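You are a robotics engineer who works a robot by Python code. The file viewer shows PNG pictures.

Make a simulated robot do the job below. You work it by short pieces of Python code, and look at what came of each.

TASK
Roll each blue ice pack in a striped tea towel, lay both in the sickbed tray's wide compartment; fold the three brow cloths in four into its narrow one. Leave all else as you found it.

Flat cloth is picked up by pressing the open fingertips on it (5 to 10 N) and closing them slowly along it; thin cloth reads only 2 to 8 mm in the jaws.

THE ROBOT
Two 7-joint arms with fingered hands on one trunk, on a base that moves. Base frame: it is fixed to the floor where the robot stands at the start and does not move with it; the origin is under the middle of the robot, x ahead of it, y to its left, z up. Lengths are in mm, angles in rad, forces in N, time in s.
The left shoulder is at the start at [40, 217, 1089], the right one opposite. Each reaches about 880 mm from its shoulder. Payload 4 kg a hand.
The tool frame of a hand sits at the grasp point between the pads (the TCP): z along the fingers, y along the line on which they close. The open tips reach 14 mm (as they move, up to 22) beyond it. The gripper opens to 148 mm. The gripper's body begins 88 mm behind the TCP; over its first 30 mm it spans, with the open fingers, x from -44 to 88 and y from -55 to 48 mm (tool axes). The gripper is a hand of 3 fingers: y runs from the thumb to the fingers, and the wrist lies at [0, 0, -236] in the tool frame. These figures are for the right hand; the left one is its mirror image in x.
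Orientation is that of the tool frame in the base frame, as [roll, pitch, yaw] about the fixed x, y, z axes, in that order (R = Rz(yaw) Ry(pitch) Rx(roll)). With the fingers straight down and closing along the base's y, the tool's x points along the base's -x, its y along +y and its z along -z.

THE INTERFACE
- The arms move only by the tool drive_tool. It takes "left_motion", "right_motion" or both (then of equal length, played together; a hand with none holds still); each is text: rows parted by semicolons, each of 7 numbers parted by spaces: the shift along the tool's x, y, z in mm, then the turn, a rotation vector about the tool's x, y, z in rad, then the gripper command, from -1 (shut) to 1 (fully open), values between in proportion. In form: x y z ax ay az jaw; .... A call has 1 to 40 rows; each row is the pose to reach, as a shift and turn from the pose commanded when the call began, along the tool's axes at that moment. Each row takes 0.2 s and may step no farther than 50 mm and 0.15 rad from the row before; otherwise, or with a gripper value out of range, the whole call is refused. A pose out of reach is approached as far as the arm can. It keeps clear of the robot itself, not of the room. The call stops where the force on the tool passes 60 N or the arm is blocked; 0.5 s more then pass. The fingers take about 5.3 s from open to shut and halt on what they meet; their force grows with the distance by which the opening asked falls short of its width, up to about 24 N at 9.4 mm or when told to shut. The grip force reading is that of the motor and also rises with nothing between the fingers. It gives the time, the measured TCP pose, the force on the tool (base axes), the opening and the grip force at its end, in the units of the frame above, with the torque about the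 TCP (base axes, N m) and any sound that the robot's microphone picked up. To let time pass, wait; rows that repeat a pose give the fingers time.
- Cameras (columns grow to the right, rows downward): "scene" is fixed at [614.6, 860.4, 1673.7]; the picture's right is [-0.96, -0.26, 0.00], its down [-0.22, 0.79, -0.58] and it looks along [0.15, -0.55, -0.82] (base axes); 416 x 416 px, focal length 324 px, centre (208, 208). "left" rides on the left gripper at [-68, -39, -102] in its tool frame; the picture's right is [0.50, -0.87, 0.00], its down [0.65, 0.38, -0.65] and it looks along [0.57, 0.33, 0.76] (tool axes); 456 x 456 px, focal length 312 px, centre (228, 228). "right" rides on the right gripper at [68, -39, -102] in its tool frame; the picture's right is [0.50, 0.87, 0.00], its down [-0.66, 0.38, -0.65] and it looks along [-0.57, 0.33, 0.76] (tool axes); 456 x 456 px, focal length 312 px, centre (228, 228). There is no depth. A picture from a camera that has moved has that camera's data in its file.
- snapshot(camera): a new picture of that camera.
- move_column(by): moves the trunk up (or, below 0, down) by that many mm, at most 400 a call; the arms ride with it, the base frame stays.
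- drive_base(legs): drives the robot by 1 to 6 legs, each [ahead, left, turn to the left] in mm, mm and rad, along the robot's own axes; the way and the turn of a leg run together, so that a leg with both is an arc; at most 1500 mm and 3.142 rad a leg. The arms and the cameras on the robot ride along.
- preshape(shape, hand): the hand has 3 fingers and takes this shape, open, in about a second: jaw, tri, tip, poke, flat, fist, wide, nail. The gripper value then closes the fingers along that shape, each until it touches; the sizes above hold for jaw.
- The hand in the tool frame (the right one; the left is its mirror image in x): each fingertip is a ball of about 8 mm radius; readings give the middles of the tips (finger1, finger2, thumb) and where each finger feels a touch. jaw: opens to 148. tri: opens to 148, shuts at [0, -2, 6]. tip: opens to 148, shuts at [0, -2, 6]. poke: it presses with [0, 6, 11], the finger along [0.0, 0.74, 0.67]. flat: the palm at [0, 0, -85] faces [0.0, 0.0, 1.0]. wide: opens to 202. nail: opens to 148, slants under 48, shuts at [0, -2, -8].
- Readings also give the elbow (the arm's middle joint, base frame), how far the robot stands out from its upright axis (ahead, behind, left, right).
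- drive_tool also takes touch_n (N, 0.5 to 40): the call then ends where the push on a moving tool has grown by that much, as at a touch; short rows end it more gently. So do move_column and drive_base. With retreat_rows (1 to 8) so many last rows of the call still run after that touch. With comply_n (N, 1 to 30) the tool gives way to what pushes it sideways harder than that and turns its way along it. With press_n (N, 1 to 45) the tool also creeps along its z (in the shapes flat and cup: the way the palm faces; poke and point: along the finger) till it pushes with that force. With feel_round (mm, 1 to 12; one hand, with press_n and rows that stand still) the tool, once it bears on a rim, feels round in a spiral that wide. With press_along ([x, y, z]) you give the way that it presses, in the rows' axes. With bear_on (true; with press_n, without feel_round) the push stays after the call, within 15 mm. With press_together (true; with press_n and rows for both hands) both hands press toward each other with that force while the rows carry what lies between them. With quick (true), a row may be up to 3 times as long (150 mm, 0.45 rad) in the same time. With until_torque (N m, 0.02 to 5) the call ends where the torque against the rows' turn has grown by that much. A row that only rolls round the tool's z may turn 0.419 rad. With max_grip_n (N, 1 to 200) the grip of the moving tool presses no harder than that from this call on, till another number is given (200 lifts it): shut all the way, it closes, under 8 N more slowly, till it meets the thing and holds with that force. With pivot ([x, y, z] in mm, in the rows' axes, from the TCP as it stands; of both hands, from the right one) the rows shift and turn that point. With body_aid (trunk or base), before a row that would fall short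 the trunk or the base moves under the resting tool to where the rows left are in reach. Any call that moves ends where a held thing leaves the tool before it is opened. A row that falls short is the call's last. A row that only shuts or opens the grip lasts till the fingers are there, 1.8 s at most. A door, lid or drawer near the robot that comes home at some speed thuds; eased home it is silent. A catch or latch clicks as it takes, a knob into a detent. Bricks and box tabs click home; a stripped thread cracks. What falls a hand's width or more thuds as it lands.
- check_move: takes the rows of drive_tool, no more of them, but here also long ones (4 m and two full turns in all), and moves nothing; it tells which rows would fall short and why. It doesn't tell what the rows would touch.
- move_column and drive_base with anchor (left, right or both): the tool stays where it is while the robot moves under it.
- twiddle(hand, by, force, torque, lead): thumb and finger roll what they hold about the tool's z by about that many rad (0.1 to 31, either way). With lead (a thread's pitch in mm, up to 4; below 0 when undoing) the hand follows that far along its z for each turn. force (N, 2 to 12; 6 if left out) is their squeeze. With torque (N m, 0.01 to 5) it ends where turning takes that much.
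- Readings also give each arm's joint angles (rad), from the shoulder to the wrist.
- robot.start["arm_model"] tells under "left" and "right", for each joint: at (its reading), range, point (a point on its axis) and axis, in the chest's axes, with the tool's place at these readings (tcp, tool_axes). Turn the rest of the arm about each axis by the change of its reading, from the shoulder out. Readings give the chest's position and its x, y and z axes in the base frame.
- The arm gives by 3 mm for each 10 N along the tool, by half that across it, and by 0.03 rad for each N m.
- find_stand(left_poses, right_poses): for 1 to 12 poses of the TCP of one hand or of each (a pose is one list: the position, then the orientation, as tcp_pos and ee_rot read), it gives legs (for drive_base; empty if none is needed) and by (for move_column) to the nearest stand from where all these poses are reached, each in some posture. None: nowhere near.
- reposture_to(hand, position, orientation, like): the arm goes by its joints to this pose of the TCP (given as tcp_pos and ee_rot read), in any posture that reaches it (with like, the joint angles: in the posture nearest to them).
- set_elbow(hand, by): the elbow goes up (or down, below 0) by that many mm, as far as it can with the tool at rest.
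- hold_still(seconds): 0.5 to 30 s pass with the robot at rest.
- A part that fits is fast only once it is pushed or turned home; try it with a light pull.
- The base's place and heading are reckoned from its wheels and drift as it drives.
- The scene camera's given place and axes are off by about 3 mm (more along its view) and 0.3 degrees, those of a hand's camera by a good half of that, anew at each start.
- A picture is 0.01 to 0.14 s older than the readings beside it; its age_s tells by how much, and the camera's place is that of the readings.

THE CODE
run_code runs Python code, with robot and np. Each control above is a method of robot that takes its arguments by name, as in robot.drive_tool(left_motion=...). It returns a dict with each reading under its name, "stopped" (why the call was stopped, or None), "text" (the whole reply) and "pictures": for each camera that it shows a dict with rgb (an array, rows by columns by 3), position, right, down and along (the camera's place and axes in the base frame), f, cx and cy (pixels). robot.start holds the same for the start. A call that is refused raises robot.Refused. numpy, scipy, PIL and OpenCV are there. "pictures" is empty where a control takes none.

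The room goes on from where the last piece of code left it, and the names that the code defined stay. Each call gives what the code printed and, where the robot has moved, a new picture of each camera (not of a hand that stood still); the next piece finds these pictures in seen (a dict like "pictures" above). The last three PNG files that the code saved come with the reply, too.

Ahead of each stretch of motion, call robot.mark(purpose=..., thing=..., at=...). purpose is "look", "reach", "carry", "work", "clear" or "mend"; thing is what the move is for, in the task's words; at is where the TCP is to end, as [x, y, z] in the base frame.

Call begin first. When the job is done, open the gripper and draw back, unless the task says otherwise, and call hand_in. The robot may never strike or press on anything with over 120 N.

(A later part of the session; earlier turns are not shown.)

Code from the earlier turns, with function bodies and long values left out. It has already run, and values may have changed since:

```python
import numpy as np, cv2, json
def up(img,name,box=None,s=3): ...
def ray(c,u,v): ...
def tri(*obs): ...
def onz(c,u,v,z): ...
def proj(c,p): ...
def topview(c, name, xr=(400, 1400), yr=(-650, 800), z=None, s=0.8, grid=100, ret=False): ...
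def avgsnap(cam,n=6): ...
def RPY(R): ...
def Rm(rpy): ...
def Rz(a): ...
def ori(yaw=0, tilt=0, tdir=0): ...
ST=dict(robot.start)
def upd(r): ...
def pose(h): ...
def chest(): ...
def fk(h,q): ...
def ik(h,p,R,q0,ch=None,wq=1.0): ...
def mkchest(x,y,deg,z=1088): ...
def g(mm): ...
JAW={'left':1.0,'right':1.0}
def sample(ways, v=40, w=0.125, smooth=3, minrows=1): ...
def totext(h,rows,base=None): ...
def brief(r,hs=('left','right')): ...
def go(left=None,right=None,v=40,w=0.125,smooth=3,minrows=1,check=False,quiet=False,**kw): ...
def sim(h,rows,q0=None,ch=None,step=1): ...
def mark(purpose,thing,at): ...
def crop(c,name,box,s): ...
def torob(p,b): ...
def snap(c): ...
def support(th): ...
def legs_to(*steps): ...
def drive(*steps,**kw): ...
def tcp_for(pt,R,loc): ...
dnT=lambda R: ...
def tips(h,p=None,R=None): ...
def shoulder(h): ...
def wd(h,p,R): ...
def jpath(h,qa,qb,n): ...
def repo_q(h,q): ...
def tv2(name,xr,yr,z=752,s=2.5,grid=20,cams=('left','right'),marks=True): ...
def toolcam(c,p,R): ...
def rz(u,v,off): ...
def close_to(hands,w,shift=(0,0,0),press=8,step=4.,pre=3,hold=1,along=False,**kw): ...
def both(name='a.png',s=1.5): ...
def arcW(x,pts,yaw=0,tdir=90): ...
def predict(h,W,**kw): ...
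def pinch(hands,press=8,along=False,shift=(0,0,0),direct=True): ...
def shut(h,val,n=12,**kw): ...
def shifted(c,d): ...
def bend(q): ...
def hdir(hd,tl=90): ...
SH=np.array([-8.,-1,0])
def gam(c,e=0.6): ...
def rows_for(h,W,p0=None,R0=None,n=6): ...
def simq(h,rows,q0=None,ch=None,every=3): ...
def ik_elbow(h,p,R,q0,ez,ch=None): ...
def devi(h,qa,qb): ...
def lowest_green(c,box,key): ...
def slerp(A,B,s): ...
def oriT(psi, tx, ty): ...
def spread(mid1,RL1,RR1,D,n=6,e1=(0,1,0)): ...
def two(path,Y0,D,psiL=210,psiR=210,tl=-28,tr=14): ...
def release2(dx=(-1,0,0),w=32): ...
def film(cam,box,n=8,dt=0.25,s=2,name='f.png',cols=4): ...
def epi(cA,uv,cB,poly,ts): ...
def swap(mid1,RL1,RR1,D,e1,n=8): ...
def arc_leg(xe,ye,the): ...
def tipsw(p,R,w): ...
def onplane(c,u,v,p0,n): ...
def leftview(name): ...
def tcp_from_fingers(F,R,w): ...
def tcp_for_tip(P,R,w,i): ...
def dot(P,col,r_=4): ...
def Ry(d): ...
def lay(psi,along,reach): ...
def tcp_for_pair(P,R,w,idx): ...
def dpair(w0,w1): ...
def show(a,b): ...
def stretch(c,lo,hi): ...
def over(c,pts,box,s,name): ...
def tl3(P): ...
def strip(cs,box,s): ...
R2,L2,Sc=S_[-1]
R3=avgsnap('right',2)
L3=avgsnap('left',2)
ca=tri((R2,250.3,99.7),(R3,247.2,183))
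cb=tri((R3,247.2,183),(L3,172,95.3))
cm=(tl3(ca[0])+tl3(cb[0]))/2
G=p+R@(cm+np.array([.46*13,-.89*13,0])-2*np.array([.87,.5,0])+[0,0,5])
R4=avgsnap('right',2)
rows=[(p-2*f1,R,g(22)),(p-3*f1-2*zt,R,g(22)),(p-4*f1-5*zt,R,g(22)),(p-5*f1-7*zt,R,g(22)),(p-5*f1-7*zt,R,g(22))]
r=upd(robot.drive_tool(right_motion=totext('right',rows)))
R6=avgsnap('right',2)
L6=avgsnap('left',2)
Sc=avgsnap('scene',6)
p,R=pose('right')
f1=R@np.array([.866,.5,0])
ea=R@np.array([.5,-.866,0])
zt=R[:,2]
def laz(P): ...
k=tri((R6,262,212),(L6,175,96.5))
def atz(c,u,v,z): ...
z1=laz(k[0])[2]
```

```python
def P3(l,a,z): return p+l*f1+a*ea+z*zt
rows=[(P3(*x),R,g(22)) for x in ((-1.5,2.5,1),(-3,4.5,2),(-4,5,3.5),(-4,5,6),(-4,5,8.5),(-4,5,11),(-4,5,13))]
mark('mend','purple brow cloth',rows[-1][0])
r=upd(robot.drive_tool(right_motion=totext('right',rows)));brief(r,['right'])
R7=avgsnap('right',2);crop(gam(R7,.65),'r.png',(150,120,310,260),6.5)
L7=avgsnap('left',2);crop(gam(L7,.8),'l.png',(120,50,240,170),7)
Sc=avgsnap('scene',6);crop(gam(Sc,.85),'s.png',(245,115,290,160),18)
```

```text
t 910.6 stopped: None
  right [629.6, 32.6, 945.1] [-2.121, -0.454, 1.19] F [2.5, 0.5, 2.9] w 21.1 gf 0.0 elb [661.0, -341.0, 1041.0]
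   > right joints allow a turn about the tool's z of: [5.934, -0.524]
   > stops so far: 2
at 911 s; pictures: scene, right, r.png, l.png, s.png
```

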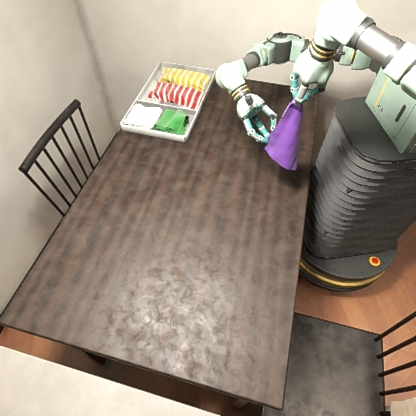

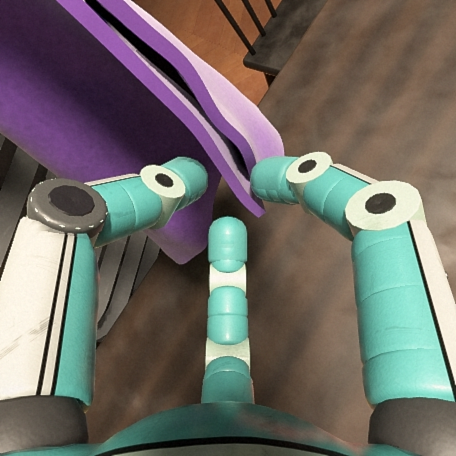

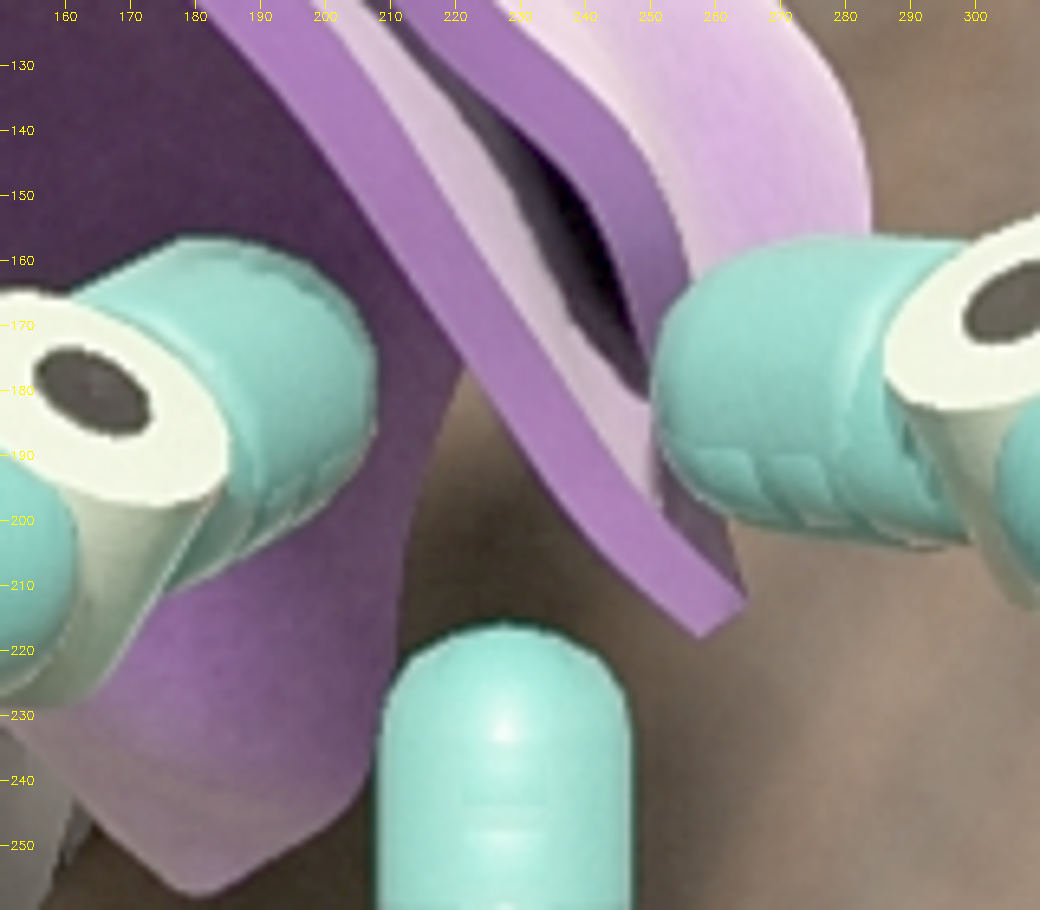

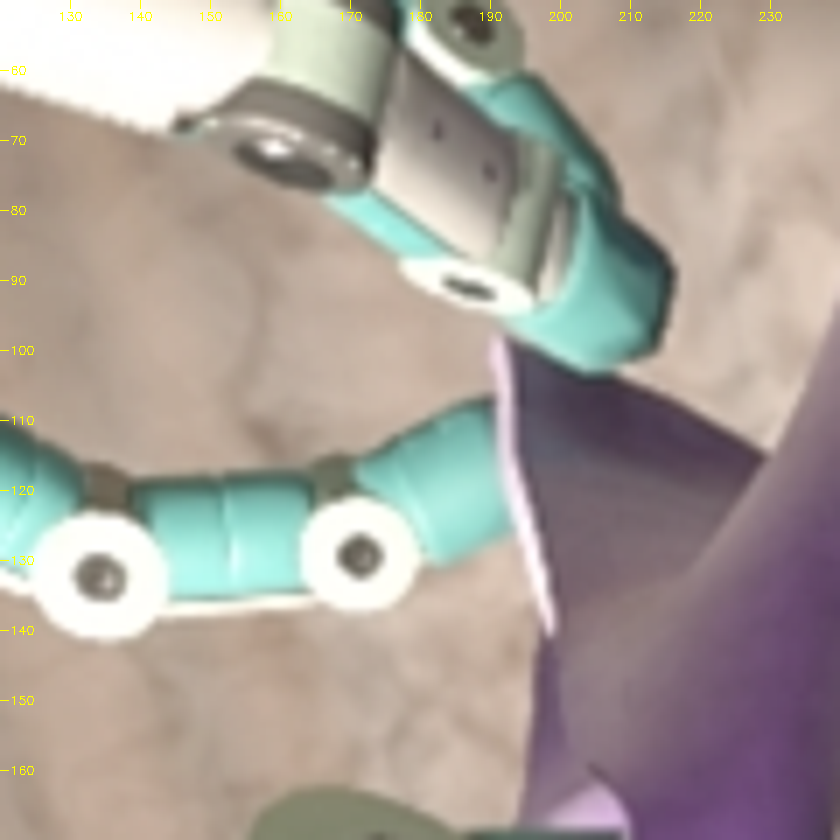

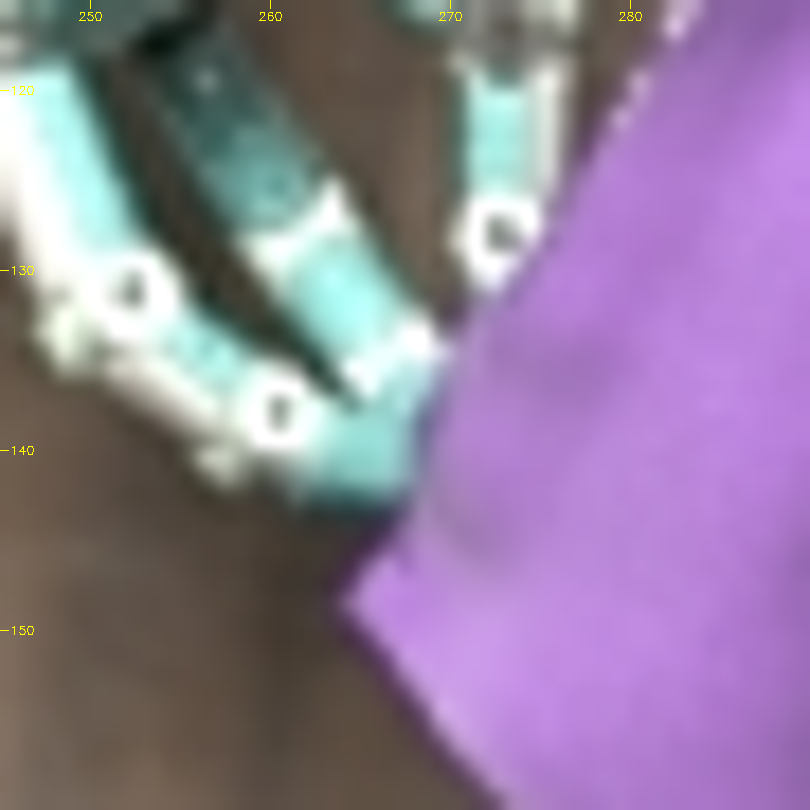

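```python
p,R=pose('right')
mark('mend','purple brow cloth',p+7*f1+6*zt)
r=close_to(['right'],0,shift=8*f1+7*zt,press=0,step=4.5,pre=0,hold=3,max_grip_n=14);T=np.array(ST['right_fingertips']);print(T,[round(float(np.linalg.norm(T[i]-T[j])),1) for i,j in ((0,1),(0,2),(1,2))])
R8=avgsnap('right',2);crop(gam(R8,.65),'r.png',(150,120,310,260),6.5)
L8=avgsnap('left',2);crop(gam(L8,.8),'l.png',(120,50,240,170),7)
Sc=avgsnap('scene',6);crop(gam(Sc,.85),'s.png',(245,115,290,160),18)
```

```text
t 912.8 stopped: None
  right [629.0, 42.9, 941.8] [-2.121, -0.456, 1.19] F [2.0, 0.4, 3.3] w 0.0 gf 14.1 elb [661.0, -331.0, 1039.0]
   > right joints allow a turn about the tool's z of: [5.934, -0.524]
   > stops so far: 2
[[ 8.3  5.2  7.8]
 [-5.6  4.2  7.9]
 [ 0.4 -7.2  6.8]] [13.9, 14.7, 12.9]
at 913 s; pictures: scene, right, r.png, l.png, s.png
```

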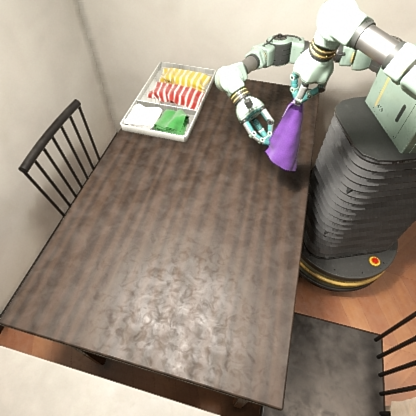

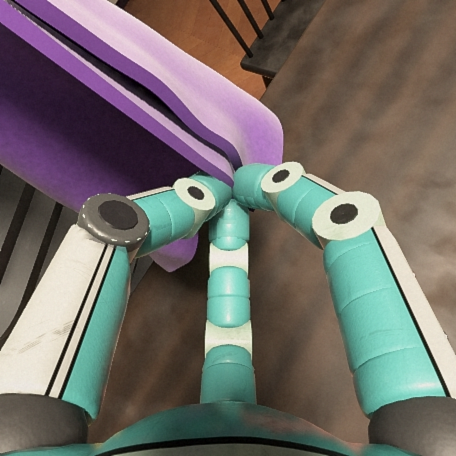

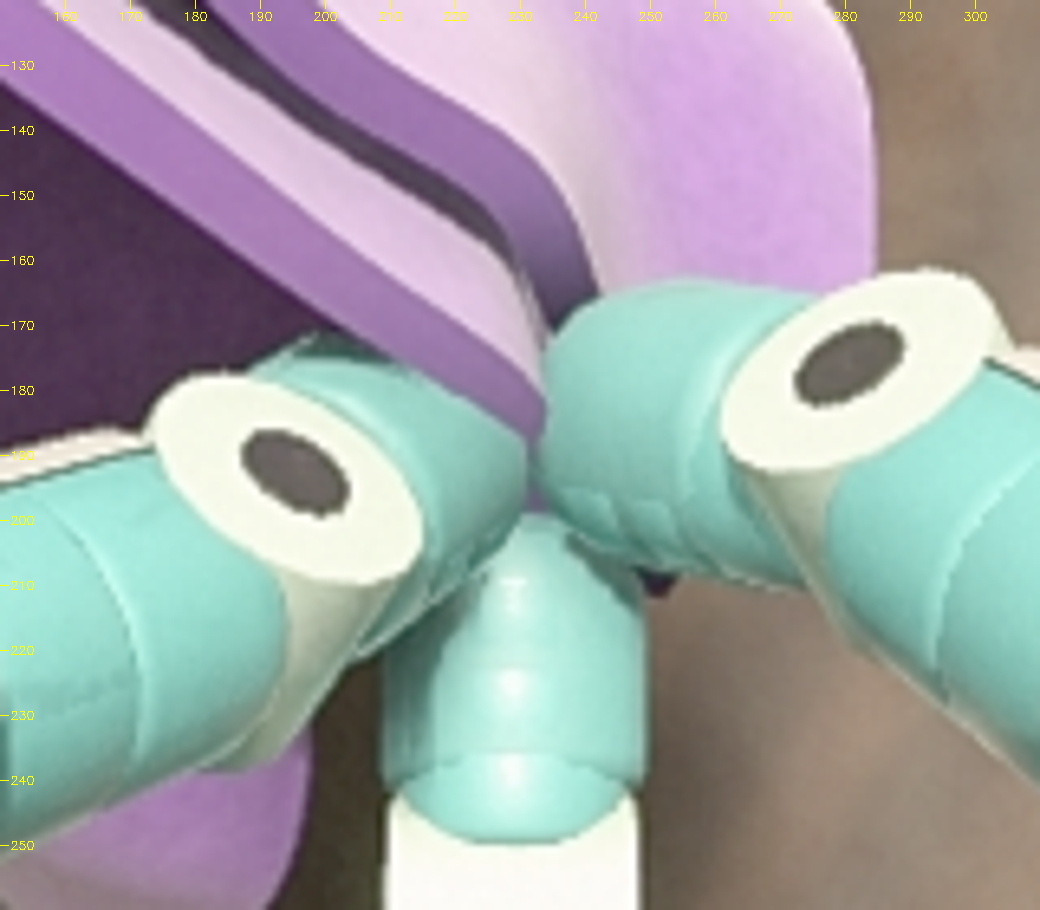

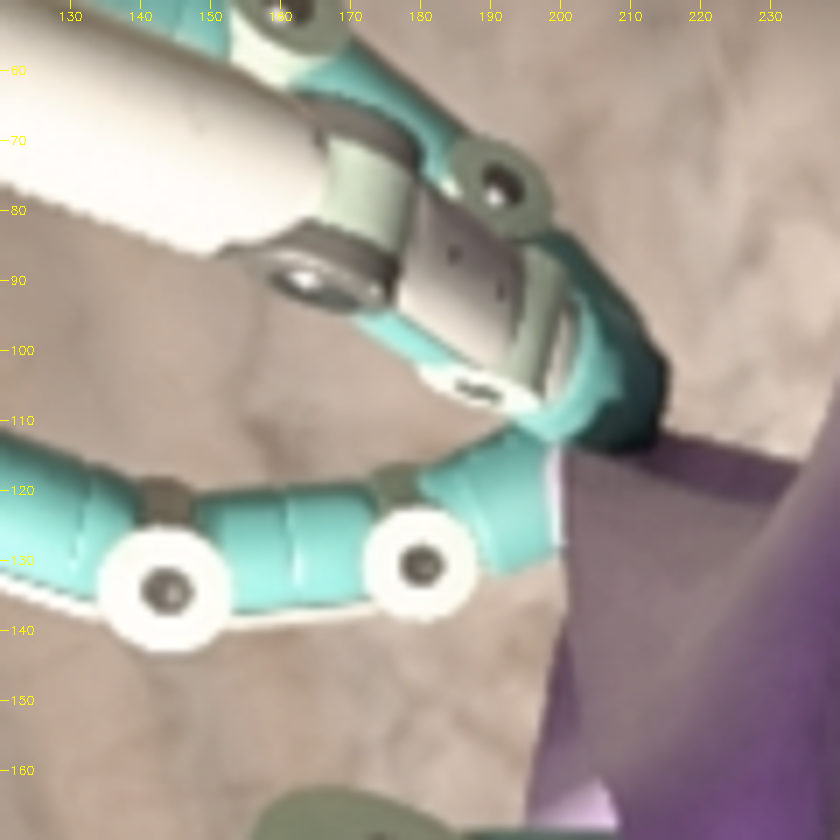

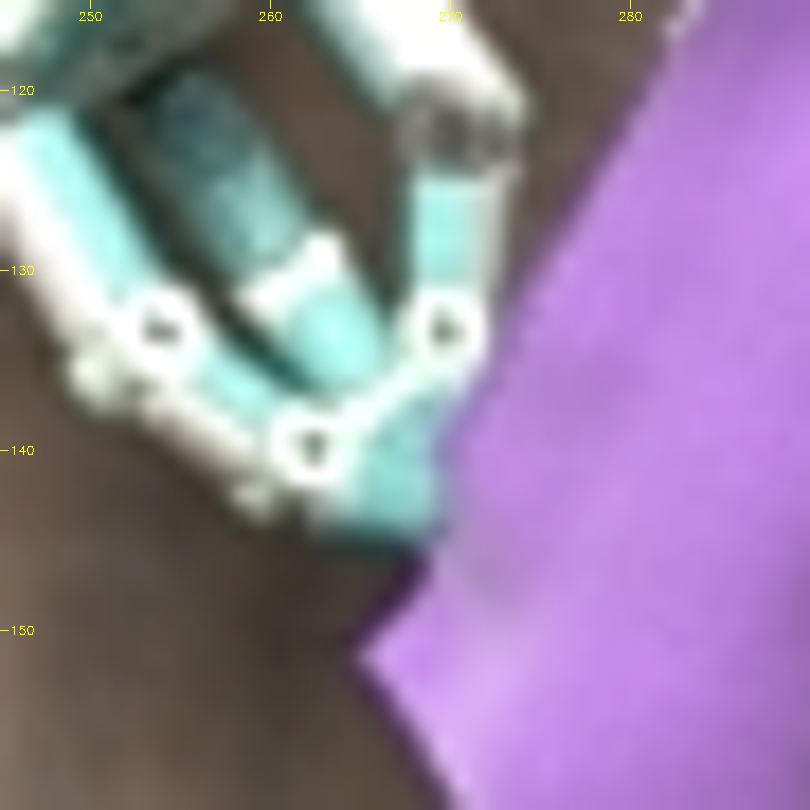

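```python
Y0=100;D=214
WL,WR=spread([485,Y0,1030],oriT(-50,6,-10),oriT(212,8,12),D)
for a,b in zip(WL,WR): print(a[0].round(),b[0].round(),np.linalg.norm(a[0]-b[0]).round())
A,B=two([(492,1000,8),(535,972,10),(605,905,14),(706,836,20),(706,838,20),(660,843,18),(608,832,18),(535,777,17)],Y0,D,psiL=-48,psiR=212,tl=-10,tr=12)
predict('left',WL+A);predict('right',WR+B)
go(left=WL,right=WR,check=True);go(left=WL+A,right=WR+B,check=True);
```

```text
[ 567.   95. 1120.] [624.  28. 947.] 195.0
[ 561.  124. 1109.] [611.  14. 956.] 195.0
[ 550.  150. 1095.] [591.   3. 970.] 197.0
[ 533.  173. 1076.] [563.  -4. 987.] 201.0
[ 512.  193. 1054.] [ 528.   -8. 1007.] 207.0
[ 485.  207. 1030.] [ 485.   -7. 1030.] 214.0
left elbow end [ 249.  387. 1105.] min z [ 249.  387. 1105.] min y [ 301.  261. 1300.] max y 387.0 err 0.0 q [1.8, 0.89, -2.11, 2.02, -1.92, 0.98, -1.95]
right elbow end [ 638. -234. 1127.] min z [ 663. -334. 1040.] min y [ 656. -396. 1126.] max y -234.0 err 0.0 q [1.79, 0.14, -2.04, 2.22, -2.45, 1.45, 0.06]
13 rows: every row is in reach
left fingertips at the last pose, as now bent (base frame): [[495.0, 204.0, 1027.0], [483.0, 214.0, 1023.0], [479.0, 200.0, 1026.0]]
right fingertips at the last pose, as now bent (base frame): [[496.0, -5.0, 1024.0], [483.0, -12.0, 1021.0], [482.0, 0.0, 1024.0]]
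25 rows: every row is in reach
left fingertips at the last pose, as now bent (base frame): [[546.0, 204.0, 776.0], [534.0, 213.0, 769.0], [531.0, 199.0, 772.0]]
right fingertips at the last pose, as now bent (base frame): [[547.0, -5.0, 773.0], [535.0, -12.0, 767.0], [533.0, 0.0, 771.0]]
at 914 s; pictures: scene
```

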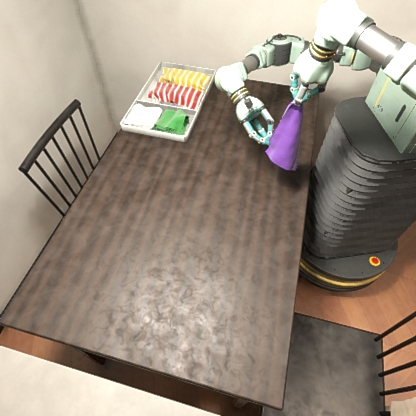

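```python
mark('work','purple brow cloth',WR[-1][0])
r=go(left=WL[:3],right=WR[:3],v=18,w=0.09,smooth=3)
T=np.array(ST['right_fingertips']);print(T,[round(float(np.linalg.norm(T[i]-T[j])),1) for i,j in ((0,1),(0,2),(1,2))],ST['left_fingertips'])
R8=avgsnap('right',2);crop(gam(R8,.65),'r.png',(100,60,360,280),4)
L8=avgsnap('left',2);crop(gam(L8,.8),'l.png',(60,0,400,260),3)
Sc=avgsnap('scene',4);crop(gam(Sc,.85),'s.png',(235,85,325,195),9)
```

```text
t 916.5 stopped: None
  left [550.0, 150.2, 1094.4] [3.128, 0.227, 2.061] F [0.2, 0.0, 0.1] w 9.0 gf 14.3 elb [264.0, 303.0, 1281.0]
  right [590.7, 2.7, 969.4] [-2.567, -0.269, 0.894] F [1.5, -0.1, 1.5] w 0.0 gf 14.1 elb [652.0, -399.0, 1135.0]
   > left joints allow a turn about the tool's z of: [0.175, -5.934]
   > right joints allow a turn about the tool's z of: [5.061, -1.571]
   > stops so far: 2
[[ 8.3  5.2  7.8]
 [-6.3  2.6  6.8]
 [-0.3 -5.4  7.4]] [14.9, 13.7, 10.0] [[-7.1, 5.0, 4.1], [8.9, 1.9, 4.4], [-0.1, -9.5, 3.8]]
at 917 s; pictures: scene, right, left, r.png, l.png, s.png
```

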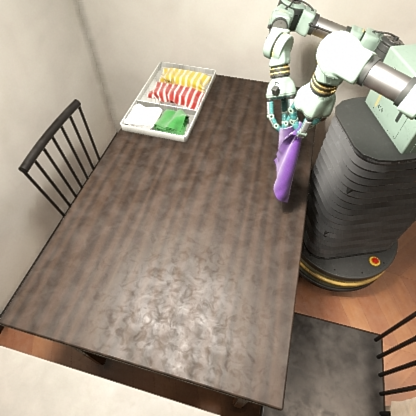

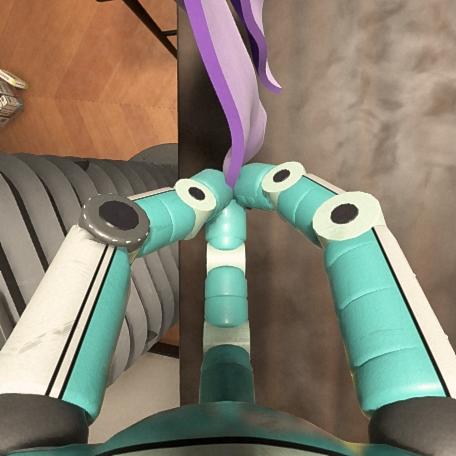

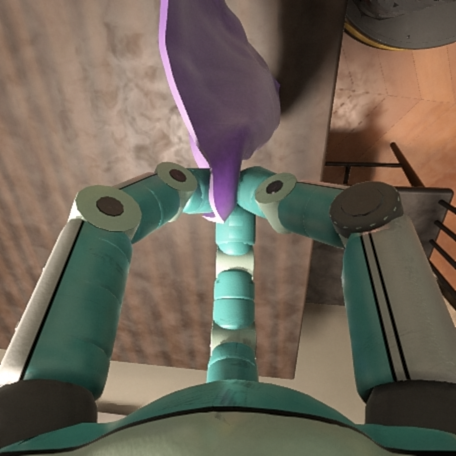

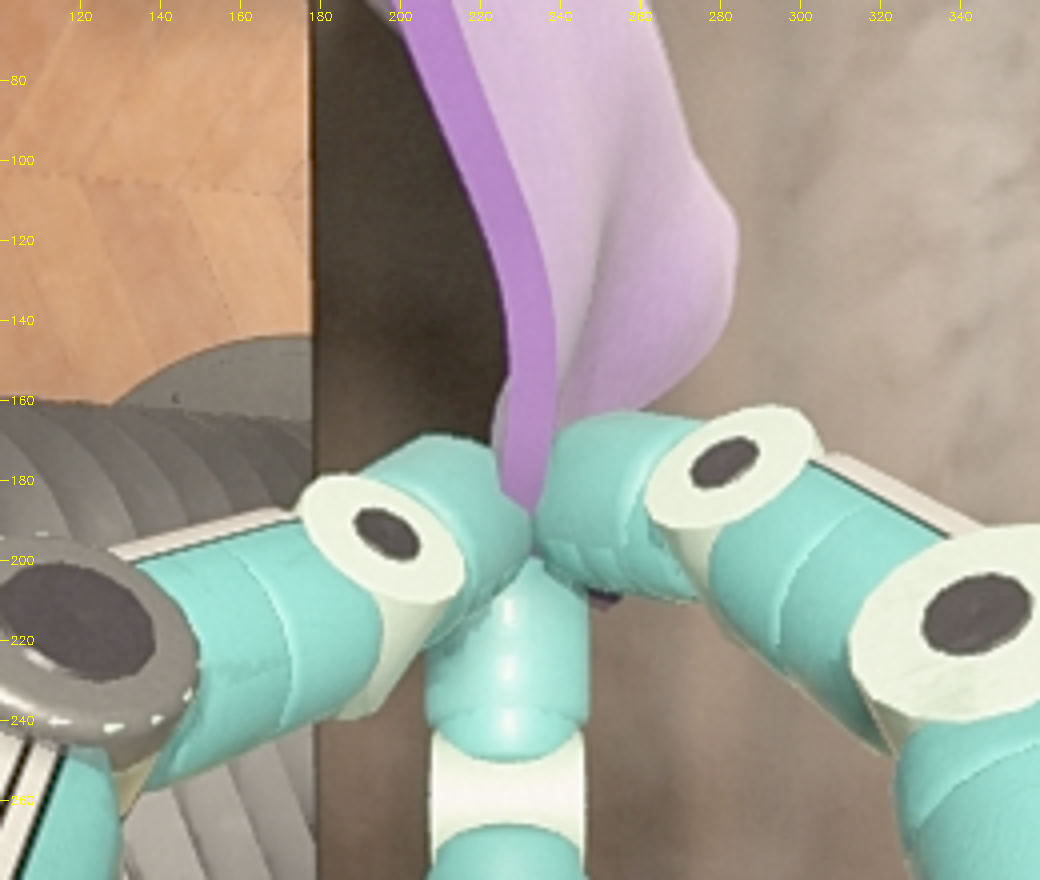

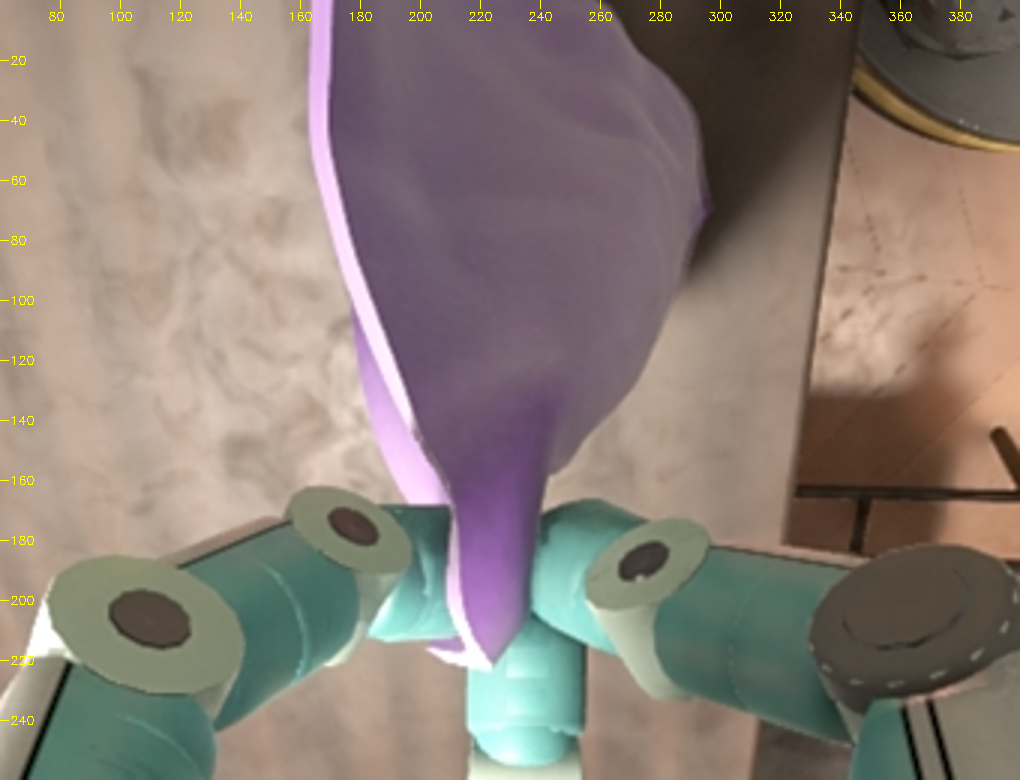

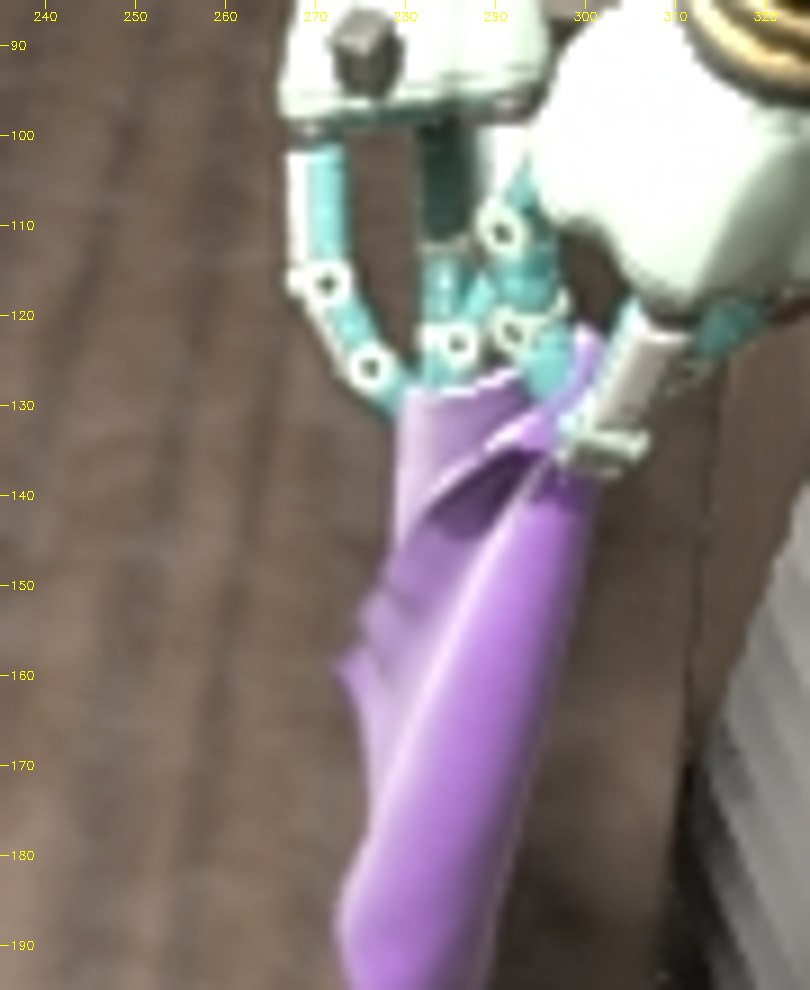

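```python
mark('work','purple brow cloth',WR[-1][0])
r=go(left=WL[3:],right=WR[3:],v=20,w=0.1,smooth=3)
T=np.array(ST['right_fingertips']);print(T,[round(float(np.linalg.norm(T[i]-T[j])),1) for i,j in ((0,1),(0,2),(1,2))],ST['left_fingertips'])
R8=avgsnap('right',2);crop(gam(R8,.65),'r.png',(60,0,400,280),3)
L8=avgsnap('left',2);crop(gam(L8,.8),'l.png',(60,0,400,260),3)
Sc=avgsnap('scene',4);crop(gam(Sc,.85),'s.png',(260,95,350,215),8)
```

```text
t 920.0 stopped: None
  left [485.0, 207.5, 1030.1] [-3.108, 0.199, 2.274] F [0.5, -0.3, 0.3] w 8.8 gf 13.8 elb [200.0, 353.0, 1245.0]
  right [484.5, -5.4, 1030.1] [-3.037, -0.229, 0.543] F [0.1, -0.2, -0.2] w 0.0 gf 13.8 elb [574.0, -304.0, 1295.0]
   > left joints allow a turn about the tool's z of: [0.524, -5.585]
   > right joints allow a turn about the tool's z of: [3.316, -2.618]
   > stops so far: 2
[[10.4  4.8  8. ]
 [-6.3  2.6  6.8]
 [-0.3 -5.4  7.4]] [16.9, 14.8, 10.0] [[-6.8, 4.2, 4.5], [8.9, 1.9, 4.4], [-0.1, -9.5, 3.8]]
at 921 s; pictures: scene, right, left, r.png, l.png, s.png
```

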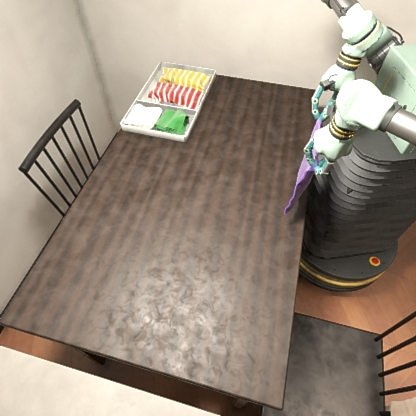

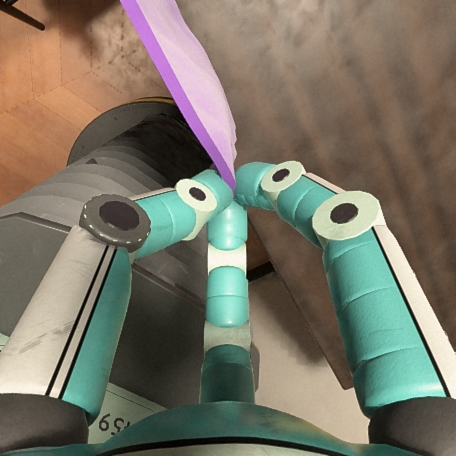

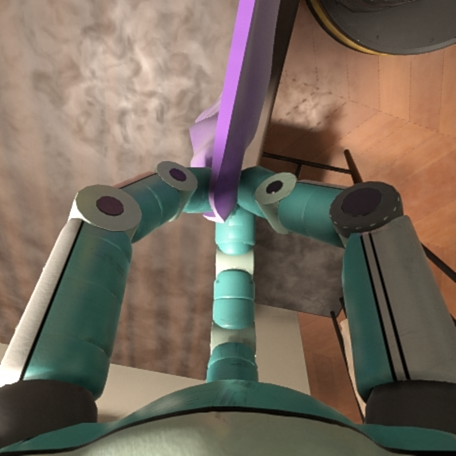

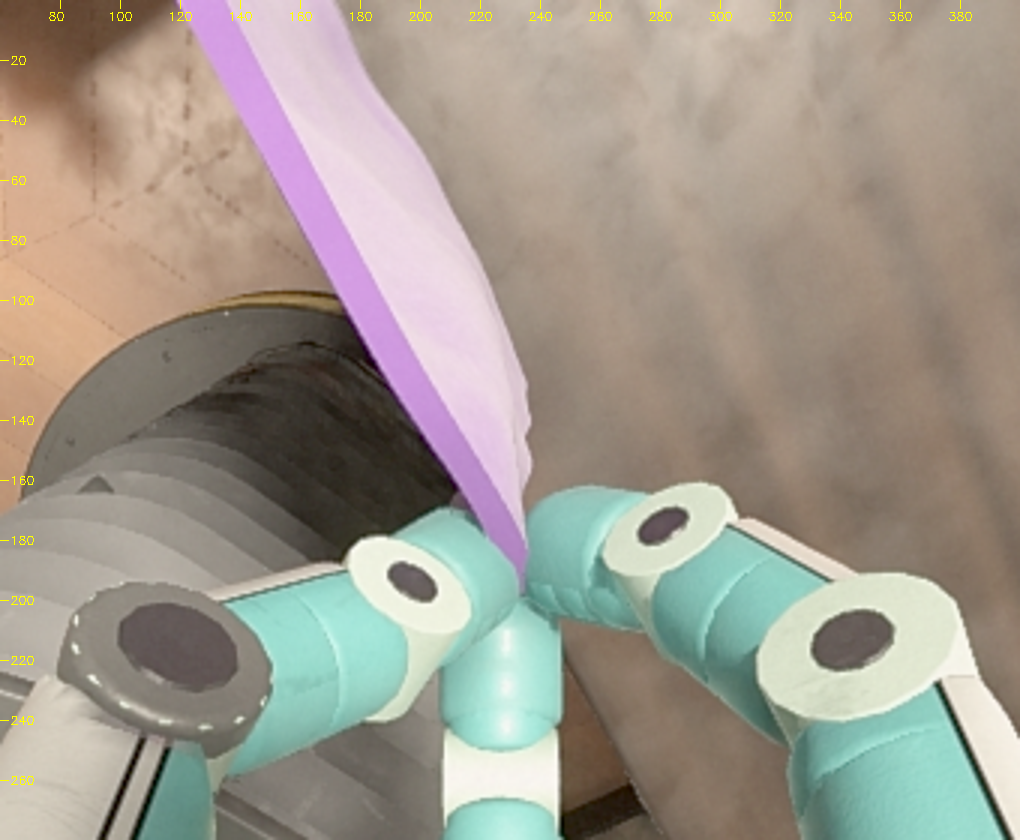

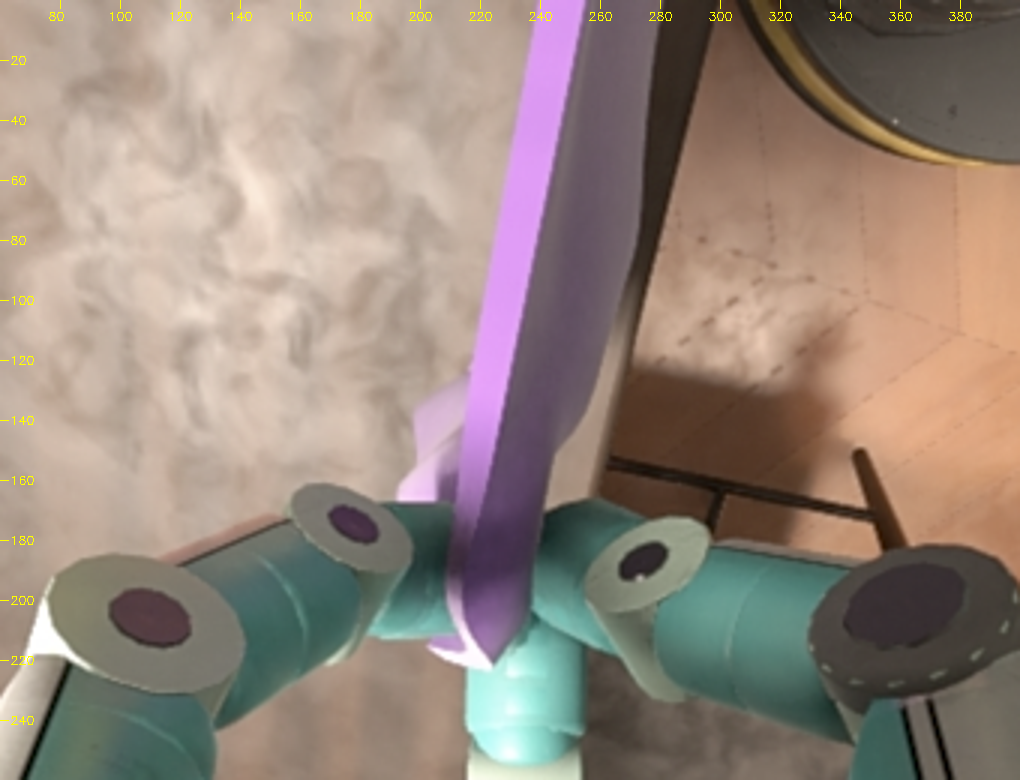

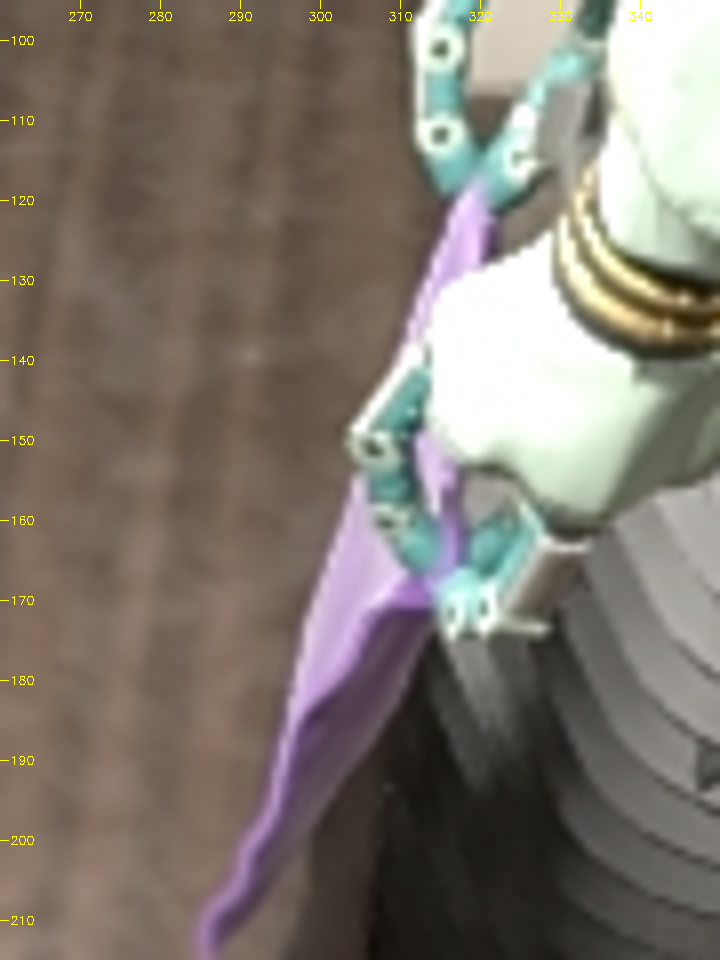

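```python
D=212
path=[(492,1000,8),(535,972,10),(605,905,14),(706,836,20),(706,838,20),(660,843,18),(608,832,18)]
A,B=two(path,Y0,D,psiL=-46,psiR=212,tl=-10,tr=12)
offs=[(0,10),(3,9),(6,7),(8,4),(8,4),(3,5),(-4,4)]
B=[(np.array(b[0],float)+[o[0],0,o[1]],b[1],-1) for b,o in zip(B,offs)]
mark('work','purple brow cloth',[606,Y0,834])
r=go(left=A,right=B,v=[22,24,26,26,8,22,22])
print(ST['right_fingertips'],ST['left_fingertips'])
Sc=avgsnap('scene',4);crop(gam(Sc,.85),'s.png',(215,120,325,235),8)
R8=avgsnap('right',2);crop(gam(R8,.65),'r.png',(0,0,456,456),2)
L8=avgsnap('left',2);crop(gam(L8,.8),'l.png',(0,0,456,456),2)
```

```text
t 925.3 stopped: None
  left [608.9, 205.2, 832.2] [3.026, 0.344, 2.321] F [0.8, 0.7, -0.2] w 8.8 gf 14.0 elb [292.0, 362.0, 1137.0]
  right [604.3, -6.2, 836.0] [-3.126, -0.379, 0.553] F [0.0, -0.6, 0.8] w 0.0 gf 14.2 elb [636.0, -285.0, 1179.0]
   > left joints allow a turn about the tool's z of: [0.873, -5.236]
   > right joints allow a turn about the tool's z of: [3.84, -3.316]
   > stops so far: 2
[[10.4, 4.8, 8.0], [-6.3, 2.6, 6.8], [-0.3, -5.4, 7.4]] [[-7.0, 5.0, 4.2], [8.9, 1.9, 4.4], [-0.1, -9.5, 3.8]]
at 925 s; pictures: scene, right, left, s.png, r.png, l.png
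```

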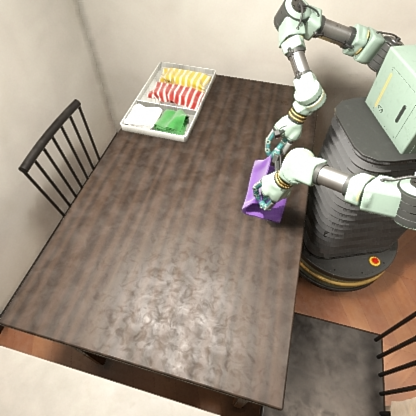

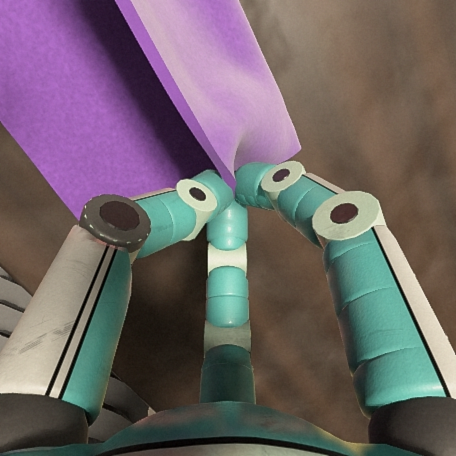

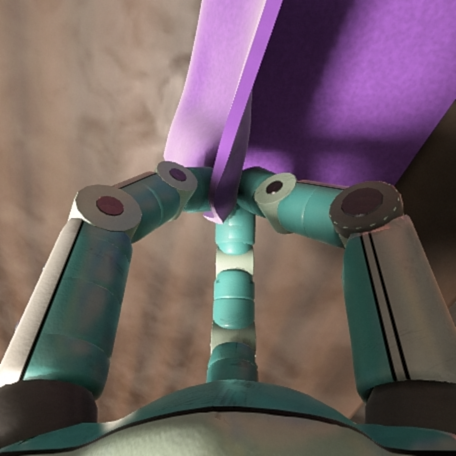

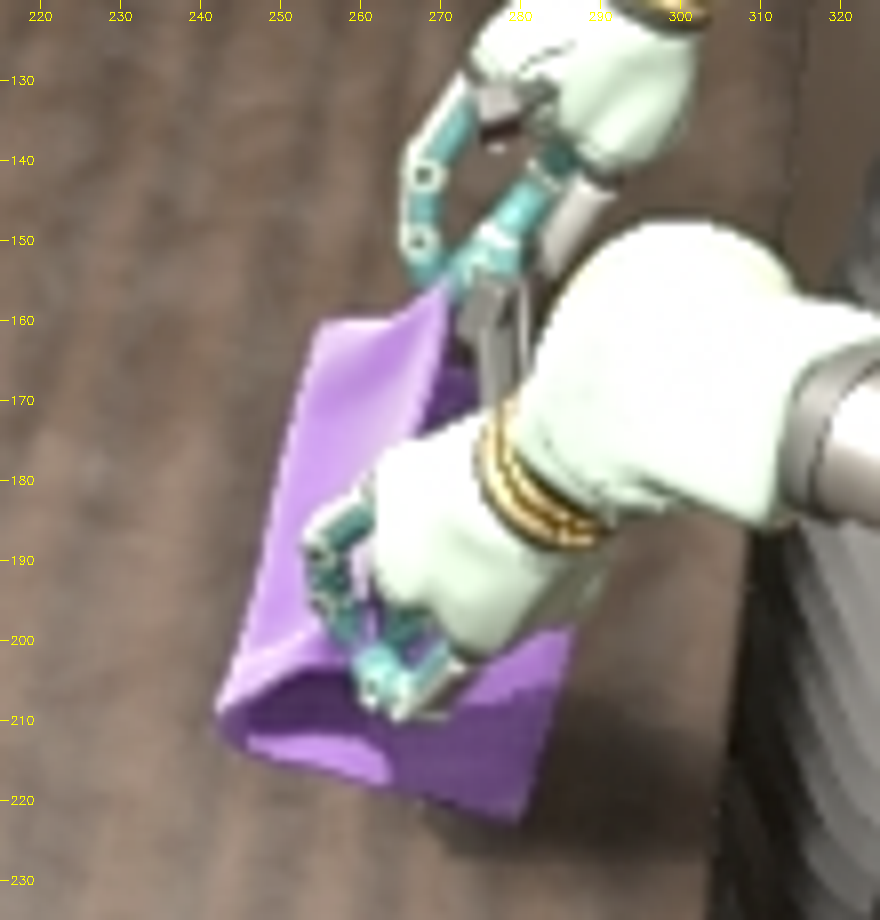

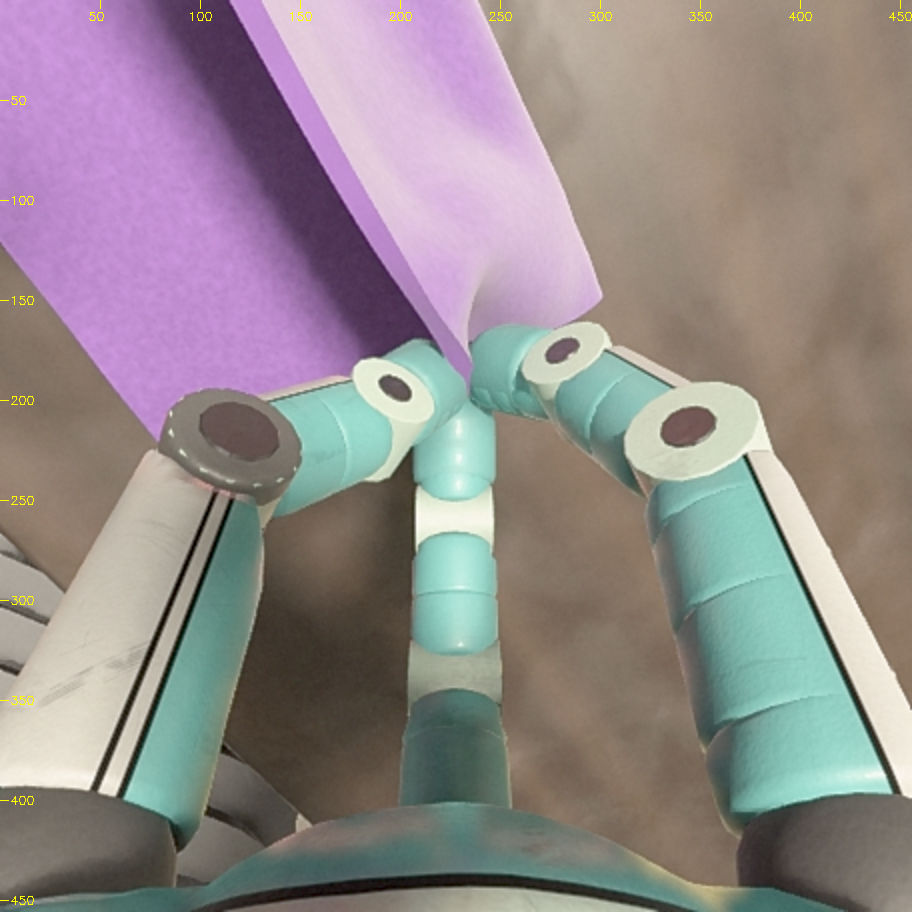

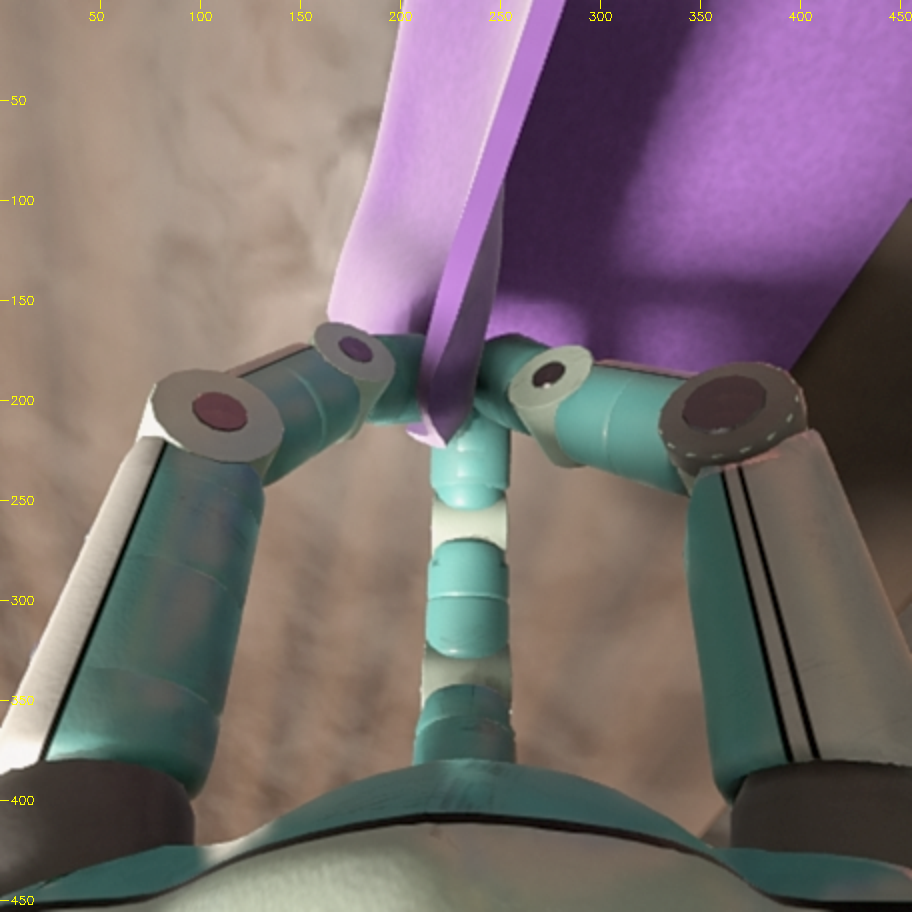

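```python
Ss=shifted(Sc,SH)
print('scene corner L',onz(Ss,280,222.7,753).round(),'edge',onz(Ss,287,198.5,753).round(),'side L',onz(Ss,250,214.7,753).round(),'side R',onz(Ss,272,165.5,753).round())
print('right cam edge',onz(R8,0,121,753).round(),onz(R8,78,220,753).round(),'side',onz(R8,135,200,753).round(),onz(R8,175,188,753).round())
print('left cam edge',onz(L8,455,100,753).round(),onz(L8,395,187,753).round(),'side',onz(L8,300,180,753).round(),onz(L8,340,184,753).round())
print('fold ends',tri((R8,301,149),(Ss,255,160)),tri((L8,164,158),(Ss,242,209.5)))
```

```text
scene corner L [528. 229. 753.] edge [518. 121. 753.] side L [632. 224. 753.] side R [594. -22. 753.]
right cam edge [520.  77. 753.] [516.   9. 753.] side [554.   1. 753.] [580.  -6. 753.]
left cam edge [526. 142. 753.] [530. 193. 753.] side [582. 208. 753.] [559. 202. 753.]
fold ends (array([662.3, -25.2, 761.4]), [0.6, 0.6]) (array([663.9, 220. , 769. ]), [2.4, 2.4])
at 925 s; pictures: none, as the robot has not moved
```

```python
print(onz(Ss,286,226,753).round(),onz(Ss,279,266,753).round(),onz(Ss,258,219,753).round())
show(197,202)
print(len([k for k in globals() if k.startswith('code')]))
```

```text
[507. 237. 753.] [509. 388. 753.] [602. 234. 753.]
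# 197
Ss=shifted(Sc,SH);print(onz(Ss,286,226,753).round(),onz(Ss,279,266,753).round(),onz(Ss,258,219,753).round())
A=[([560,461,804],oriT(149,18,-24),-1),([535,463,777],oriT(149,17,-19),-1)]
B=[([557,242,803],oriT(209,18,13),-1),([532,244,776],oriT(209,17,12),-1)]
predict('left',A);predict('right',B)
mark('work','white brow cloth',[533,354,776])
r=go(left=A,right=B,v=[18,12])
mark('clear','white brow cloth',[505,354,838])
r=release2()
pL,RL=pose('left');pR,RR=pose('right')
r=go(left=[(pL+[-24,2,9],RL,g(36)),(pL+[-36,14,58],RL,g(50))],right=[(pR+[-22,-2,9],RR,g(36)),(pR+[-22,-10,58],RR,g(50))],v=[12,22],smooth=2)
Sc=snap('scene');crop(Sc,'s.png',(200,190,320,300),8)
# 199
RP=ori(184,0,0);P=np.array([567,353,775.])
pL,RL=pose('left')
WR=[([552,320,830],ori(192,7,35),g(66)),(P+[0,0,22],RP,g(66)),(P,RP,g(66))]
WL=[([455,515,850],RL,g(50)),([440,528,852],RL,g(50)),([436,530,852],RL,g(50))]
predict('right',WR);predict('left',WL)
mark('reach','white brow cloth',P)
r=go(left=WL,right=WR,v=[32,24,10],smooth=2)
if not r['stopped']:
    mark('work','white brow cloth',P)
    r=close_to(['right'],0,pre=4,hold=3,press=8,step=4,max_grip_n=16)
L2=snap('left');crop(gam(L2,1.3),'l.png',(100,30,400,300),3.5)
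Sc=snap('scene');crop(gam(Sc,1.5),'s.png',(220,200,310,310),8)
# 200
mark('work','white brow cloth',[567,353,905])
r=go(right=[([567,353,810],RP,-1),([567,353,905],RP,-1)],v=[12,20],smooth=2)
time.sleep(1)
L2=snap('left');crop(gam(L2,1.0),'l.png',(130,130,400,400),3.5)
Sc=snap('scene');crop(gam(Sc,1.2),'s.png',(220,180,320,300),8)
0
at 925 s; pictures: none, as the robot has not moved
```

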